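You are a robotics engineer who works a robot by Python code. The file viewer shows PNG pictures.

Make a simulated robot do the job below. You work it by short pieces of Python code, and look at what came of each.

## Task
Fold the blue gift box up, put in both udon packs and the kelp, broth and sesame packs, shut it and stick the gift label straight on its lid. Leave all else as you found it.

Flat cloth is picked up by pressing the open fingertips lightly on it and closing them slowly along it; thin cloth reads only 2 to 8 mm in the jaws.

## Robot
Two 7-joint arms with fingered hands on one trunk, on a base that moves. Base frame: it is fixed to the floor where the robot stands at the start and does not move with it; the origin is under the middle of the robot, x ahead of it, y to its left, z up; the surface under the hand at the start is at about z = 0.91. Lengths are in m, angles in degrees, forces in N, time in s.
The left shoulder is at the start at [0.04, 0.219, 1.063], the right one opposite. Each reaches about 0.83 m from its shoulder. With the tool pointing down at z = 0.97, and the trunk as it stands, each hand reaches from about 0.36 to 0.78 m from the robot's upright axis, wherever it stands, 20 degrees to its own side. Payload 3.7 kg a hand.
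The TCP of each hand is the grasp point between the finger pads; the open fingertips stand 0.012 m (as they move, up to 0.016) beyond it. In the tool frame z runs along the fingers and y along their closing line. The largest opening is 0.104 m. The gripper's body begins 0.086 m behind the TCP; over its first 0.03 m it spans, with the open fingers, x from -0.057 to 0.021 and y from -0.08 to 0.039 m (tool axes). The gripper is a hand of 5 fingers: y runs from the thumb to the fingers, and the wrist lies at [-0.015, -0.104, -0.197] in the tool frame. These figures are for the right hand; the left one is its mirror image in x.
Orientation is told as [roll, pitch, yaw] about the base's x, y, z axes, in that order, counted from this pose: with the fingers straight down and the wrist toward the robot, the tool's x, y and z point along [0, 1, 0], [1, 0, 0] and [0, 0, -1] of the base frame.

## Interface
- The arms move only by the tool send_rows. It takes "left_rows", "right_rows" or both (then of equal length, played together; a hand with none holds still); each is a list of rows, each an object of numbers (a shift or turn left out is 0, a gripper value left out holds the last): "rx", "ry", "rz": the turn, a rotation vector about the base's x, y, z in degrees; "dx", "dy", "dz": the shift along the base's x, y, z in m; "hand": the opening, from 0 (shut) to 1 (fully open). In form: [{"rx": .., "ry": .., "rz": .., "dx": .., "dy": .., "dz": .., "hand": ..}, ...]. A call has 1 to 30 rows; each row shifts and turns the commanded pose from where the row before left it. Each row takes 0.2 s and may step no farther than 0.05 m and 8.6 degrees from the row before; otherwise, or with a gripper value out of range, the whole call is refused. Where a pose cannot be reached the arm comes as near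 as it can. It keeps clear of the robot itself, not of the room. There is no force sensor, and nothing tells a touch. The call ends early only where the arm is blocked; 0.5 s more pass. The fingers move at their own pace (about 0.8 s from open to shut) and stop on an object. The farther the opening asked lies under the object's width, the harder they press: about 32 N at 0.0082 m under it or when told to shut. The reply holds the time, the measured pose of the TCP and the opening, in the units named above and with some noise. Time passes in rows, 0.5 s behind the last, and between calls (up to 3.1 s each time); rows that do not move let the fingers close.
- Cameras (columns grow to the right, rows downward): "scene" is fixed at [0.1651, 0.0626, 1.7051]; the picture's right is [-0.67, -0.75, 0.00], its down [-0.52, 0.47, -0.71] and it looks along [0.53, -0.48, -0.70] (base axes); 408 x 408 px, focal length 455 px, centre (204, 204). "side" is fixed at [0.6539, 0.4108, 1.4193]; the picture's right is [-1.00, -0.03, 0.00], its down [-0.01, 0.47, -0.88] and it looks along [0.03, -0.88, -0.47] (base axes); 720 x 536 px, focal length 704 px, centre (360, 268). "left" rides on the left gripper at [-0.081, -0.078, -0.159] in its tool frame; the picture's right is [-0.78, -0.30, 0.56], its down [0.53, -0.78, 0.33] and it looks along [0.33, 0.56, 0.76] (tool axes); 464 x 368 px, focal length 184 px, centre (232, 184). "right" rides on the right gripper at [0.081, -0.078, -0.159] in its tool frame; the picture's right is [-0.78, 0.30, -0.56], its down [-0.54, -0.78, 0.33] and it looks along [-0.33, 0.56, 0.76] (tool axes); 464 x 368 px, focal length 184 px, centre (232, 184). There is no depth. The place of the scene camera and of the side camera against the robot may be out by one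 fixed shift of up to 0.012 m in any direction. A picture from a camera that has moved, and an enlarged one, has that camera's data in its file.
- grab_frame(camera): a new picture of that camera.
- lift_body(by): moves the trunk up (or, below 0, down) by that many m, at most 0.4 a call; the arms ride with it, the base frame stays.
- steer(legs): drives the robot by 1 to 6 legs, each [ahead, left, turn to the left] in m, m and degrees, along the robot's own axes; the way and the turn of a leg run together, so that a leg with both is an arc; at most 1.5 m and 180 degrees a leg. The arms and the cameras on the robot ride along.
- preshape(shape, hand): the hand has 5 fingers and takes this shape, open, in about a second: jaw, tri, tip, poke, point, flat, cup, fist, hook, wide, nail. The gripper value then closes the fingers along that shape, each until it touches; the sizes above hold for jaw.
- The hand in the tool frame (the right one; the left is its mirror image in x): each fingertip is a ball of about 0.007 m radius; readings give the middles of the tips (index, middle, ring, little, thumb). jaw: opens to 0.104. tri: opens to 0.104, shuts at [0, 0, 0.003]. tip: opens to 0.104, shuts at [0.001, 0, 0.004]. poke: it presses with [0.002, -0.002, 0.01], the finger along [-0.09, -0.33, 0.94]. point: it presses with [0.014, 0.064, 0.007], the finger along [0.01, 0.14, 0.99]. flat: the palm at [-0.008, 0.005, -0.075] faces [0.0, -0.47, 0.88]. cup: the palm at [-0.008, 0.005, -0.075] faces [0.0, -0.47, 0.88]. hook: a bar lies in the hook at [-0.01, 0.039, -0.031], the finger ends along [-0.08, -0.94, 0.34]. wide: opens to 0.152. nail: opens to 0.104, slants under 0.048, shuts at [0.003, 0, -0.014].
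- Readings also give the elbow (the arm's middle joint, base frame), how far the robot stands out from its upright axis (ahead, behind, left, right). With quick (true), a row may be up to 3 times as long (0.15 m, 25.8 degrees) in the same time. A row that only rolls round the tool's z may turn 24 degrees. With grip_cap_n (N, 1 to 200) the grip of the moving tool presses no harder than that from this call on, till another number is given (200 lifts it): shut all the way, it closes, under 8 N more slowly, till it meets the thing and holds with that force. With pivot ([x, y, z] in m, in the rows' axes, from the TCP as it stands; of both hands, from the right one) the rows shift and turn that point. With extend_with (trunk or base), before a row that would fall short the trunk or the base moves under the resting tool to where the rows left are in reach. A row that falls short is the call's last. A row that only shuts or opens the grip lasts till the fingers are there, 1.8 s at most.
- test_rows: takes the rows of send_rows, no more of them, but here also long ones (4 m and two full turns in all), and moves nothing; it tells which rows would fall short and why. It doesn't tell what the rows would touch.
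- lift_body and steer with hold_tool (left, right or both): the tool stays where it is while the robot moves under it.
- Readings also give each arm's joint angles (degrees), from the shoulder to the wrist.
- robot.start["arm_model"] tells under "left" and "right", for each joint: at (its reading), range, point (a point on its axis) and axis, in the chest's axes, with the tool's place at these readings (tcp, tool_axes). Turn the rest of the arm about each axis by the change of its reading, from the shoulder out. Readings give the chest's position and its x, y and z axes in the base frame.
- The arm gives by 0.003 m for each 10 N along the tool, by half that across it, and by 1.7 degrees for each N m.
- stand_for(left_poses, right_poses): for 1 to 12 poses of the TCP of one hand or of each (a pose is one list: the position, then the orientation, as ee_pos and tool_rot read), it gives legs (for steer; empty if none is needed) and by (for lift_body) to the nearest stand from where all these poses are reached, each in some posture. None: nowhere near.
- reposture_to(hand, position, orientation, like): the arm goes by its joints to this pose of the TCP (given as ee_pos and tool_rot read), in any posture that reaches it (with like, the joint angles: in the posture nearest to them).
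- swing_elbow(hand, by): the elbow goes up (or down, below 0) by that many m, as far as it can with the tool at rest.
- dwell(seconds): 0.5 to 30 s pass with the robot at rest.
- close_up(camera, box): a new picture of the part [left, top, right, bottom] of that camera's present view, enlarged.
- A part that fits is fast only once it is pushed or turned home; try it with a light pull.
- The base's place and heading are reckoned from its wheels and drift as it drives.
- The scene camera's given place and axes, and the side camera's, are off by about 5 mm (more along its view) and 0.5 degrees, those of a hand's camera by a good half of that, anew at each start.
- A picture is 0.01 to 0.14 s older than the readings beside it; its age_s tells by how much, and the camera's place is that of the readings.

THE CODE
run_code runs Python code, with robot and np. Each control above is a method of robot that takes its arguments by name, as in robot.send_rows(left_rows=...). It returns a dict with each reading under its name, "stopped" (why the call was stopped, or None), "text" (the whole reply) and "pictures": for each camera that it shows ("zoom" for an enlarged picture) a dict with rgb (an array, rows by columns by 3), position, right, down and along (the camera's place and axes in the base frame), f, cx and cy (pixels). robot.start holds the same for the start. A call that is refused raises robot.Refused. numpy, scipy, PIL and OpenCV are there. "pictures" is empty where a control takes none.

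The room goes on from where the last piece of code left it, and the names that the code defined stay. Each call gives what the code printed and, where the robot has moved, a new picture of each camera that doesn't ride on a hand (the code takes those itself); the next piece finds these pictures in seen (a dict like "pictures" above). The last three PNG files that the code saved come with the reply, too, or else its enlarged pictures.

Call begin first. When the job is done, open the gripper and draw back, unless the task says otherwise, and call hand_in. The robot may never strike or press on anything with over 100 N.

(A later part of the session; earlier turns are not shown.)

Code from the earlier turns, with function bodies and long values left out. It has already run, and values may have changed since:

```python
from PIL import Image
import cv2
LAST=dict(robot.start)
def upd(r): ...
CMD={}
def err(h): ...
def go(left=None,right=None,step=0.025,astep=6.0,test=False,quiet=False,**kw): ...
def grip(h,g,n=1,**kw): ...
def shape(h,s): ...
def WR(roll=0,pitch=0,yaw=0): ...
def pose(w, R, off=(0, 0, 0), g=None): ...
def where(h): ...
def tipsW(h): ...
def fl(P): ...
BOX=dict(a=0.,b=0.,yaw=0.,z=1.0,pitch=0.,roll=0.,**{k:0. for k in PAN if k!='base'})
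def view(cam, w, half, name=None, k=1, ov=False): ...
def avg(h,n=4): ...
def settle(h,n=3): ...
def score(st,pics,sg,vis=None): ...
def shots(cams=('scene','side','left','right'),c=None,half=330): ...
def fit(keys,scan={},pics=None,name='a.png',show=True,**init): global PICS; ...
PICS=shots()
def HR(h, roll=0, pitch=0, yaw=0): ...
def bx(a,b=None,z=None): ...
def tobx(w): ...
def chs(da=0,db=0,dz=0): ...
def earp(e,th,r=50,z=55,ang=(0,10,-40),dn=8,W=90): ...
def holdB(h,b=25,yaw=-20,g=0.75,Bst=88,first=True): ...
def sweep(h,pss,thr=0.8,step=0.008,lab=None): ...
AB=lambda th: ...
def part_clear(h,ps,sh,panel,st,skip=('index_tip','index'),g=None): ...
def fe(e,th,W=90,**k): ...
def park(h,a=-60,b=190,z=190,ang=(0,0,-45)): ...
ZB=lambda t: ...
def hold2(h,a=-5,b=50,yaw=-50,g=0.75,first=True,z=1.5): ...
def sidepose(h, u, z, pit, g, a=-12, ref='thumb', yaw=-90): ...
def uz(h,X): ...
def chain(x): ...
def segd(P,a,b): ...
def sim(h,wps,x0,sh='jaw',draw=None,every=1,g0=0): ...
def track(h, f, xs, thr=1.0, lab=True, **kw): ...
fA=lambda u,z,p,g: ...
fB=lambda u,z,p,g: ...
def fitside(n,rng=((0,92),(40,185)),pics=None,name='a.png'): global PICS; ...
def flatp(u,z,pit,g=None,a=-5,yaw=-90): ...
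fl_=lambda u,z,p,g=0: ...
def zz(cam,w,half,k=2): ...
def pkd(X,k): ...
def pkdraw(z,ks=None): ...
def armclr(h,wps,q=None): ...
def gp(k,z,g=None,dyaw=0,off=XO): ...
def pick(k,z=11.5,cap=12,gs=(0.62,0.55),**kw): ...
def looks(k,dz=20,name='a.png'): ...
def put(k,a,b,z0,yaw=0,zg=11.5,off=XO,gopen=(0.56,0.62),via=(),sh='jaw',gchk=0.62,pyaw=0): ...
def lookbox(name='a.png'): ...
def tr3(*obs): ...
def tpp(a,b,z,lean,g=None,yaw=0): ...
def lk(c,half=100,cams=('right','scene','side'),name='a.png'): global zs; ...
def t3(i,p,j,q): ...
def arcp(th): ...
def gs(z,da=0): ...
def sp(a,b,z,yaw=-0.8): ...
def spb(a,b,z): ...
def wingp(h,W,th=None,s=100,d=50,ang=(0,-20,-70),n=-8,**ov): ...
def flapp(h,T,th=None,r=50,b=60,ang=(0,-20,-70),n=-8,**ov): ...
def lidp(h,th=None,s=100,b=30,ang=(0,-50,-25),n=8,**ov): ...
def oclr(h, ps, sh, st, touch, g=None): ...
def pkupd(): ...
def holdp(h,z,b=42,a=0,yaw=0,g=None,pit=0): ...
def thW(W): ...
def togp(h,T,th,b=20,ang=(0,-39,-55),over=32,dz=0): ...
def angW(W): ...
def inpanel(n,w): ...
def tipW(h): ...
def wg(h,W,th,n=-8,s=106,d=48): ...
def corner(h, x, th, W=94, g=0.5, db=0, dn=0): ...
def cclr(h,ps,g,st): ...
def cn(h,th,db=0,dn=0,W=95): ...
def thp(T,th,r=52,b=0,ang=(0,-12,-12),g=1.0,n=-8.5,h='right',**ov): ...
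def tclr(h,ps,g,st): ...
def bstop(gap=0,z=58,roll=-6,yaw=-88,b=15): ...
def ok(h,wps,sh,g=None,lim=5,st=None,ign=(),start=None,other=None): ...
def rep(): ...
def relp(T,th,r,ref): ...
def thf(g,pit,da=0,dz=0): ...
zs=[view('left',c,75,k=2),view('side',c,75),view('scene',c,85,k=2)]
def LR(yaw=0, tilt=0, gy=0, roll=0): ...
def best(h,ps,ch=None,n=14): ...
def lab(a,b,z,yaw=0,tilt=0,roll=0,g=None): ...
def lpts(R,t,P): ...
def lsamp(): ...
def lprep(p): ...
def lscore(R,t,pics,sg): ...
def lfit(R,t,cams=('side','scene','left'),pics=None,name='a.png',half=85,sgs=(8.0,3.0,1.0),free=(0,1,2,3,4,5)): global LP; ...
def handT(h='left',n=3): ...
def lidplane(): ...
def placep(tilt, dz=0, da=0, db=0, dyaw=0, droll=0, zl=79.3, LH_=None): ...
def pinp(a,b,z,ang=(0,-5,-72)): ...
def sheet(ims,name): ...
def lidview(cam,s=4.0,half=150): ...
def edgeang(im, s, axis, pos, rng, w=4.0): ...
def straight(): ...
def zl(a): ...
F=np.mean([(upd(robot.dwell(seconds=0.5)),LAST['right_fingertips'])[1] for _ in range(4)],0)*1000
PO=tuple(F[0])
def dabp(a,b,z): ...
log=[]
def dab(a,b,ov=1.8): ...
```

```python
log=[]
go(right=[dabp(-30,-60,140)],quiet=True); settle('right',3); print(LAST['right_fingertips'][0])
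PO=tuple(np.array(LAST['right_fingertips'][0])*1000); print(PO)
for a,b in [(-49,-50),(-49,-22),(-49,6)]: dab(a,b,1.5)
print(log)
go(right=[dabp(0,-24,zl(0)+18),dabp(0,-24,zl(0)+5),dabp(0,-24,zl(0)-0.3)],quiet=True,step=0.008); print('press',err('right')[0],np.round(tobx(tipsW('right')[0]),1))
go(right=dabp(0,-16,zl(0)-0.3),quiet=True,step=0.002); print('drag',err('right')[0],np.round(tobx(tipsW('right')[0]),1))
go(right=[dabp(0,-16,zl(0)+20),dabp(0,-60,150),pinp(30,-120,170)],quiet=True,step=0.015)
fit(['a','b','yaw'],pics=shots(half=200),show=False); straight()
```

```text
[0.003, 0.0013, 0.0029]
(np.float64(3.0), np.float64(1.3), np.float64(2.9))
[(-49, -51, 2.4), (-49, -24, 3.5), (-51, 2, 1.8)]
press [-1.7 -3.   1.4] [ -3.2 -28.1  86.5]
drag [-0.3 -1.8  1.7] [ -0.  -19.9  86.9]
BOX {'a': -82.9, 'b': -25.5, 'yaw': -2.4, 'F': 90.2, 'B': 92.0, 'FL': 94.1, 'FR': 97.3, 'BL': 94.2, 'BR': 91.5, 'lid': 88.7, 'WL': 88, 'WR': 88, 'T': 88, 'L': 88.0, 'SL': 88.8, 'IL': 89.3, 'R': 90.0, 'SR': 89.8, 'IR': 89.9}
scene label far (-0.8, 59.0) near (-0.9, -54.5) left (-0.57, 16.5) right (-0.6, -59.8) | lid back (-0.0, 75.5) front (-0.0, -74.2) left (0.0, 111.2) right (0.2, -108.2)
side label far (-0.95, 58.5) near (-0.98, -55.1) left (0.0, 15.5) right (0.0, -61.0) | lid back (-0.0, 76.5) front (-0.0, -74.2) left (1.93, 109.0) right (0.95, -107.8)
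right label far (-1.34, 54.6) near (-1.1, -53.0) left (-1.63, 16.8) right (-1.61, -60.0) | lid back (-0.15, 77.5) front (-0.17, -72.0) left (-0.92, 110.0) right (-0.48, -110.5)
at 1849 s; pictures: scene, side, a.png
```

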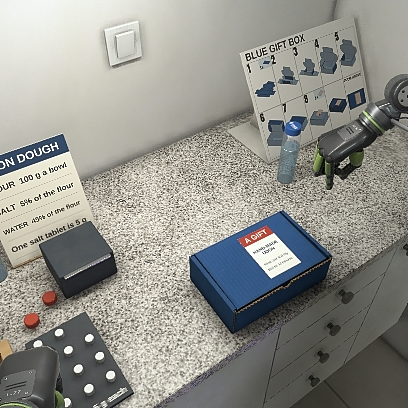

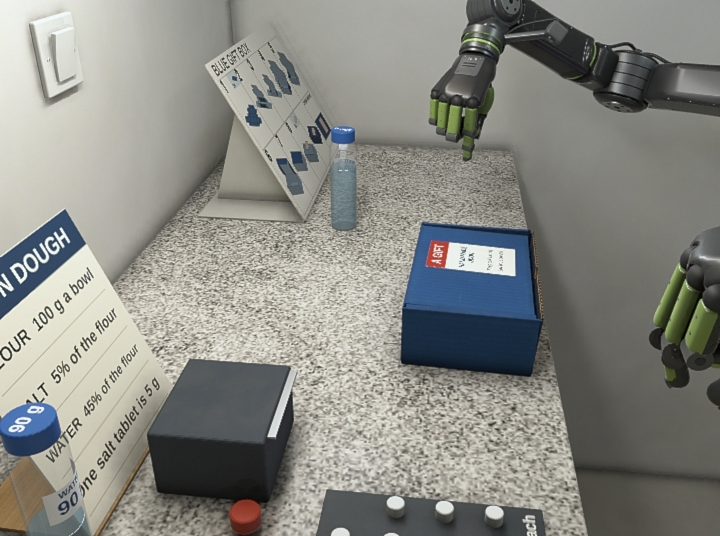

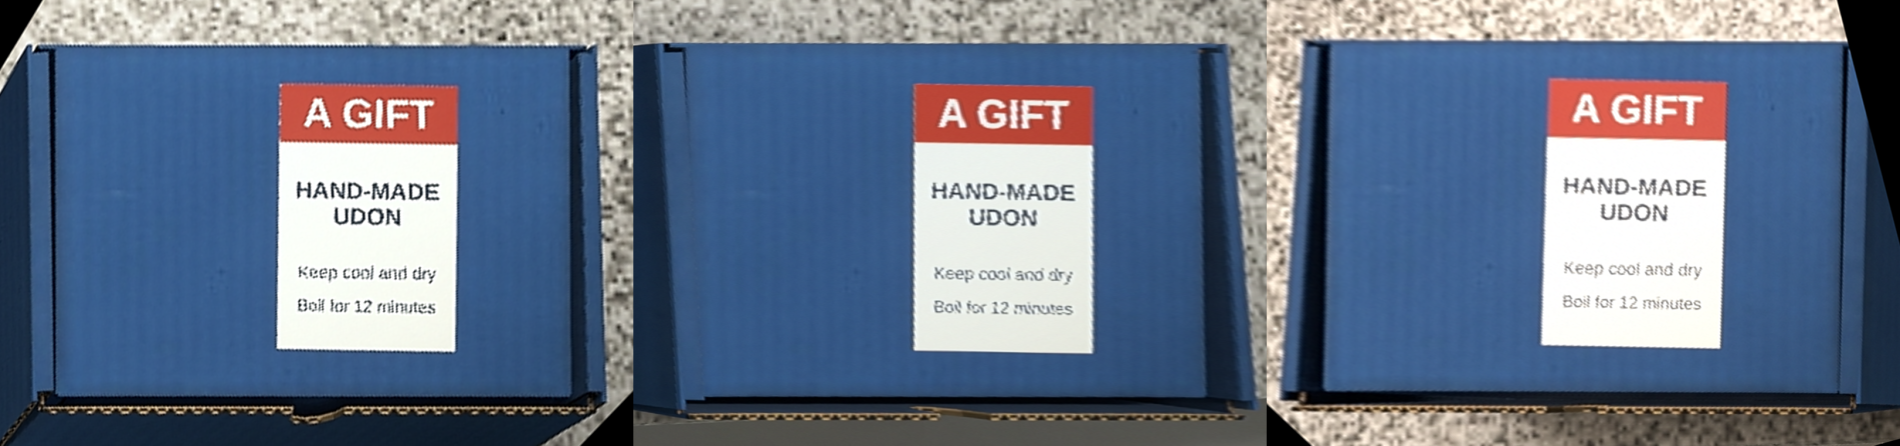

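```python
go(right=pose([-150,-330,240],WR(0,-5,25)),quiet=True)
for hh_ in ('left','right'): shape(hh_,'jaw'); grip(hh_,1.0,2,grip_cap_n=200)
path=[pose([-230,-360,260],WR(0,0,25))]; print(armclr('right',path)); go(right=path,quiet=True)
go(left=pose([-260,400,260],WR(0,0,-25)),quiet=True)
upd(robot.dwell(seconds=20))
now={c:robot.grab_frame(camera=c)['pictures'][c]['rgb'] for c in ('scene','side')}
st={c:robot.start['pictures'][c]['rgb'] for c in ('scene','side')}
rows=[]
for c in ('scene','side'):
    a,b=[np.asarray(x[c]).astype(np.uint8) for x in (st,now)]; d=np.clip(np.abs(cv2.GaussianBlur(a,(0,0),1).astype(int)-cv2.GaussianBlur(b,(0,0),1).astype(int))*3,0,255).astype(np.uint8)
    r=np.hstack([a,b,d]); rows.append(cv2.resize(r,(1890,int(r.shape[0]*1890/r.shape[1])),interpolation=cv2.INTER_CUBIC))
Image.fromarray(np.vstack(rows)).save('a.png')
lk(bx(0,0,50),150,cams=('side','scene','right'),name='c.png'); where('left'); where('right')
```

```text
{}
left W [-261.2  400.1  259. ] [ -0.3   0.3 -24.9] err [-1.2  0.2 -1. ] [-0.1  0.4  0.1] q [51.5, 99.4, -15.3, 106.9, 113.2, -86.1, -6.0] w 0.0975
right W [-230.6 -361.6  263.2] [-0.2  0.2 25. ] err [-0.6 -1.6  3.2] [-0.3  0.1 -0. ] q [91.3, 78.7, -47.2, 112.3, 101.2, -94.0, 11.6] w 0.097
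at 1881 s; pictures: scene, side, a.png, c.png
```

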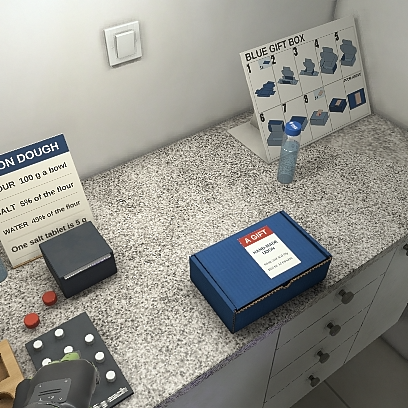

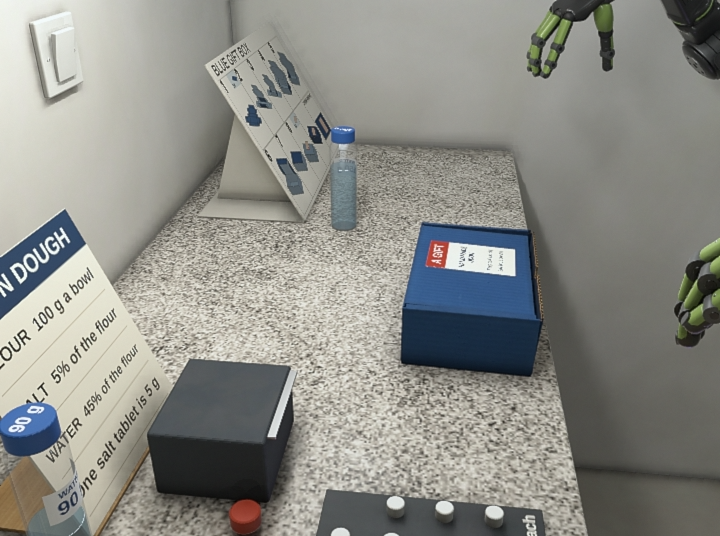

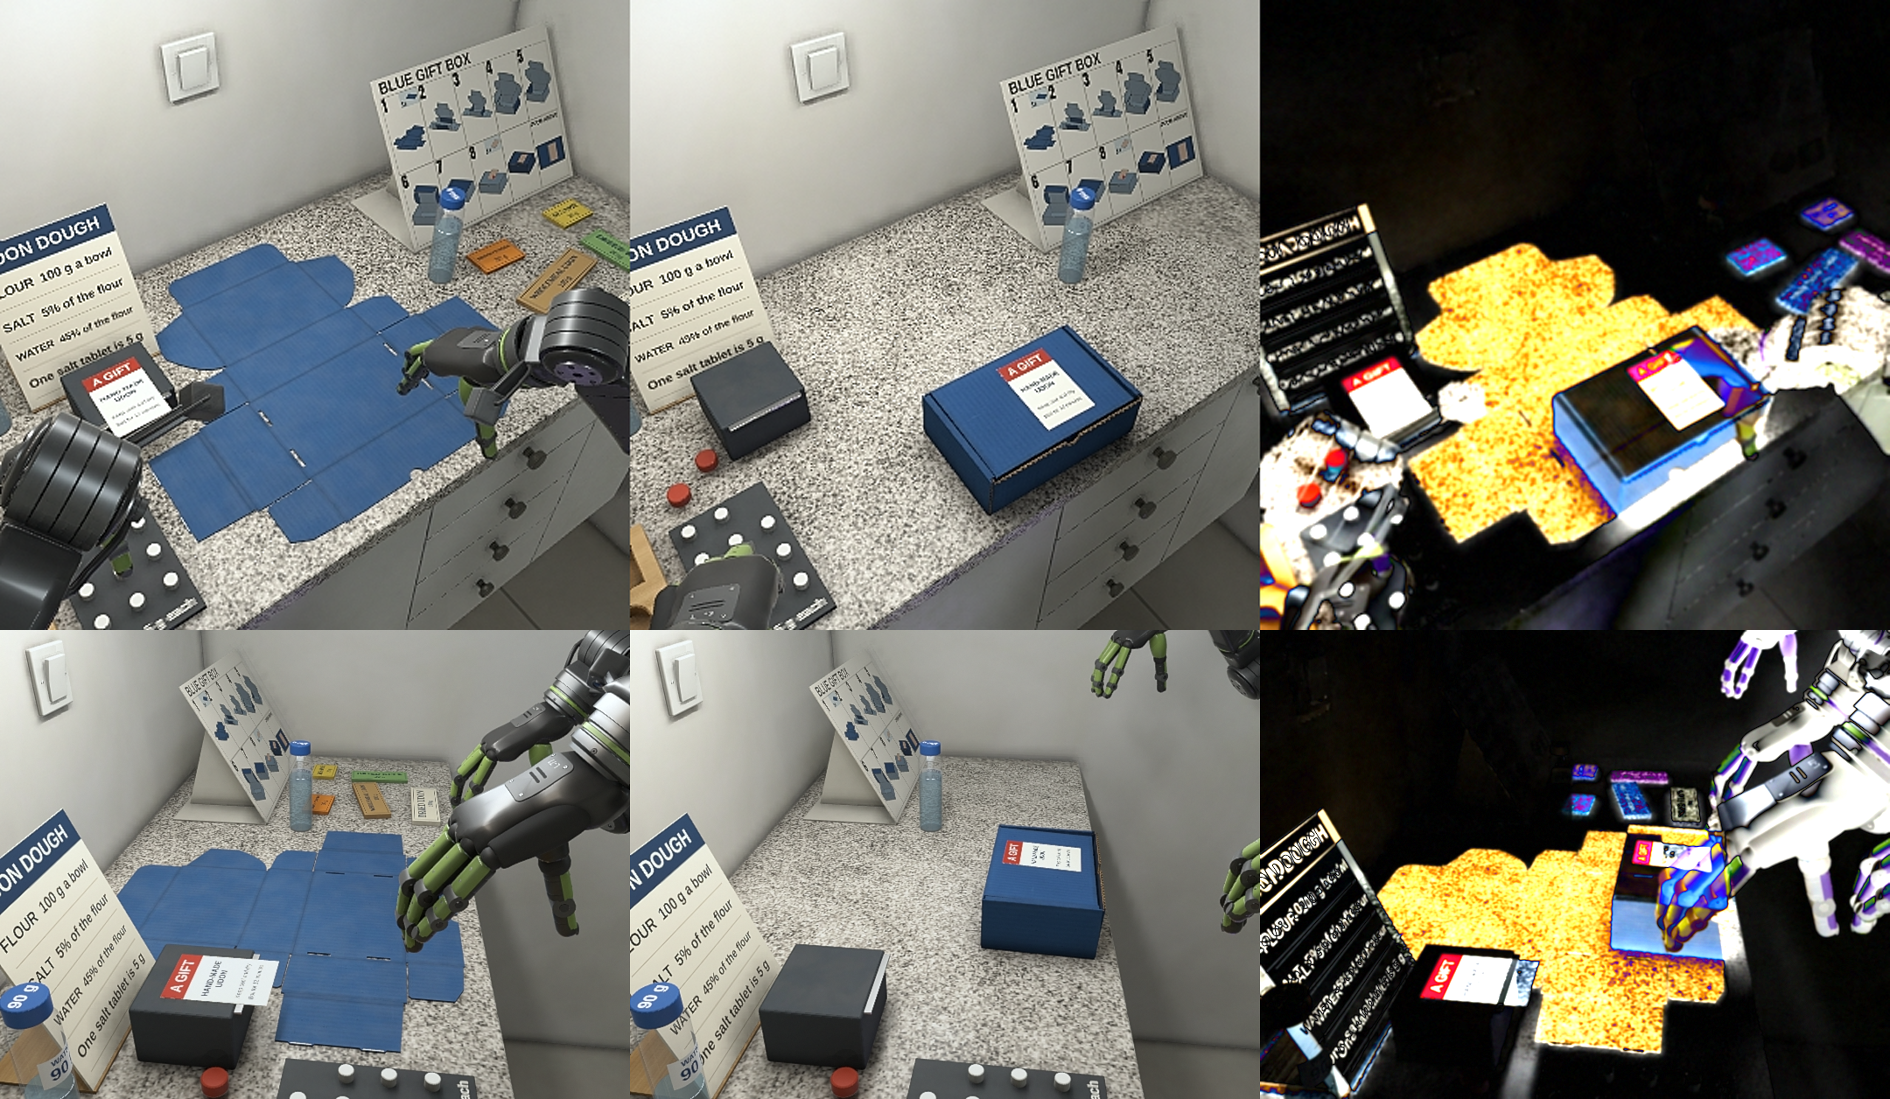

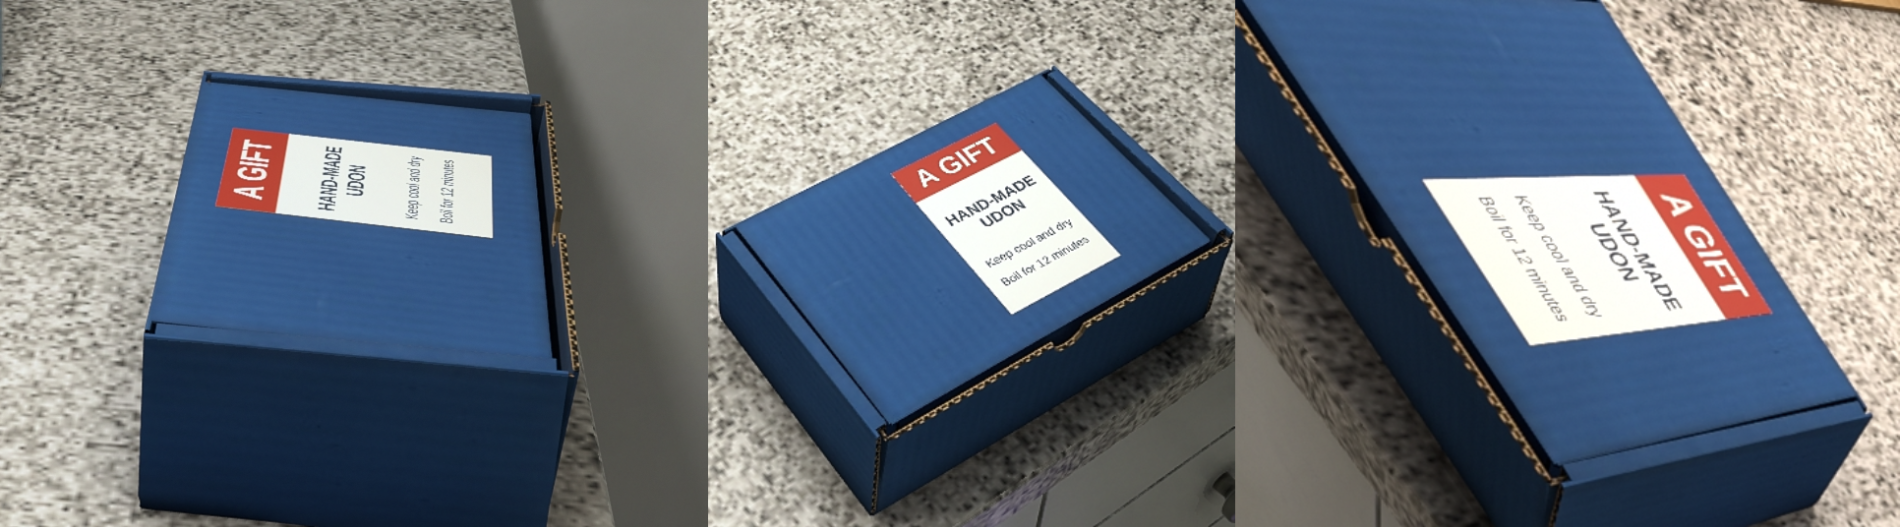

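```python
kk=1900/1932
def t3b(i,p,j,q):
    offs=[0,720,720+536]
    f=lambda i,p:((p[0]/kk-offs[i])*zs[i]['im'].shape[0]/536,p[1]/kk*zs[i]['im'].shape[0]/536)
    w,e=tr3((zs[i],*f(i,p)),(zs[j],*f(j,q))); return np.round(tobx(w),1).tolist(),round(e,1)
print('front wall top left',t3b(0,(577,373),1,(887,437)),'top right',t3b(0,(548,103),1,(1229,238)))
print('front bottom left',t3b(0,(553,532),1,(876,512)))
print('lid front left',t3b(0,(551,358),1,(889,423)),'lid front right',t3b(0,(531,112),1,(1206,238)))
print('lid back left',t3b(0,(156,323),1,(736,230)),'lid back right',t3b(0,(212,82),1,(1048,76)))
for F in (84,86,88,90): print(F,round(score(dict(BOX,F=F,B=90,lid=92),PICS,1.0)))
z=view('side',bx(-76,60,45),70); Image.fromarray(cv2.resize(z['im'],None,fx=1.5,fy=1.5,interpolation=cv2.INTER_CUBIC)).save('a.png')
```

```text
front wall top left ([-81.2, 118.8, 79.1], np.float64(0.6)) top right ([-81.3, -114.3, 79.7], np.float64(0.7))
front bottom left ([-80.9, 121.7, 9.4], np.float64(0.3))
lid front left ([-73.4, 112.1, 79.1], np.float64(0.5)) lid front right ([-73.6, -104.5, 78.8], np.float64(0.4))
lid back left ([73.2, 111.8, 79.5], np.float64(0.0)) lid back right ([72.0, -111.9, 78.8], np.float64(0.3))
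84 1030
86 1018
88 1037
90 1063
at 1883 s; pictures: a.png
```

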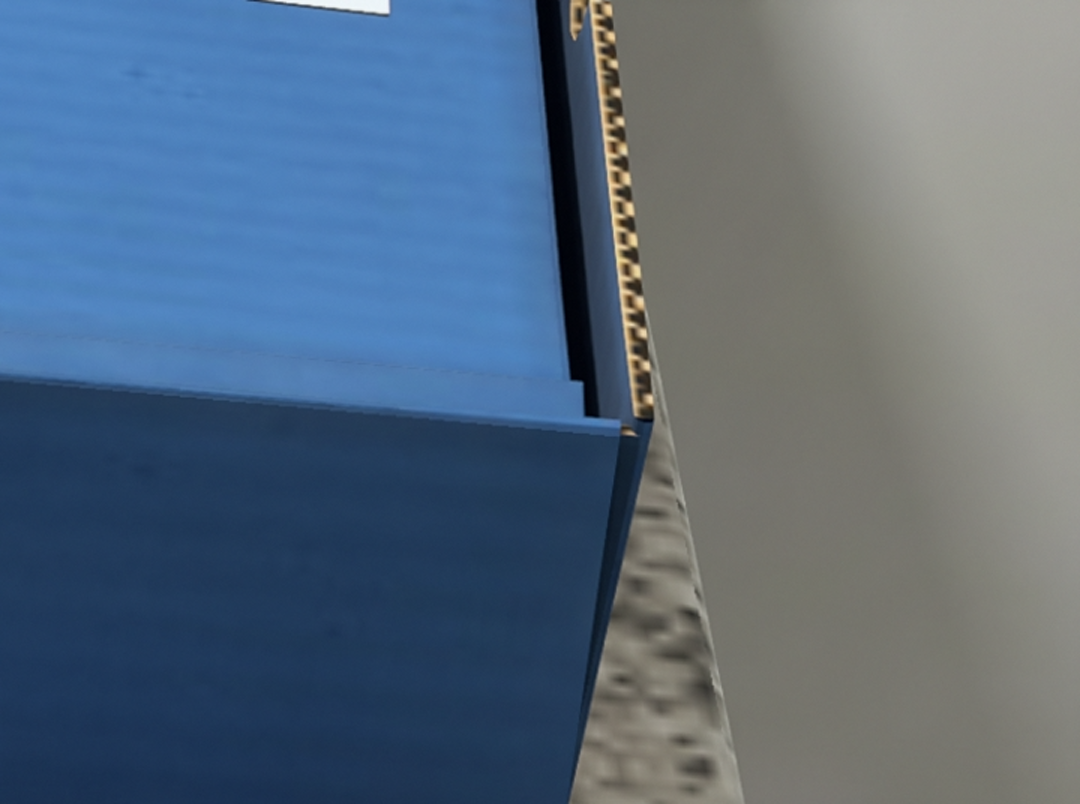

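Request:
hand_in()

```text
Handed in.
```

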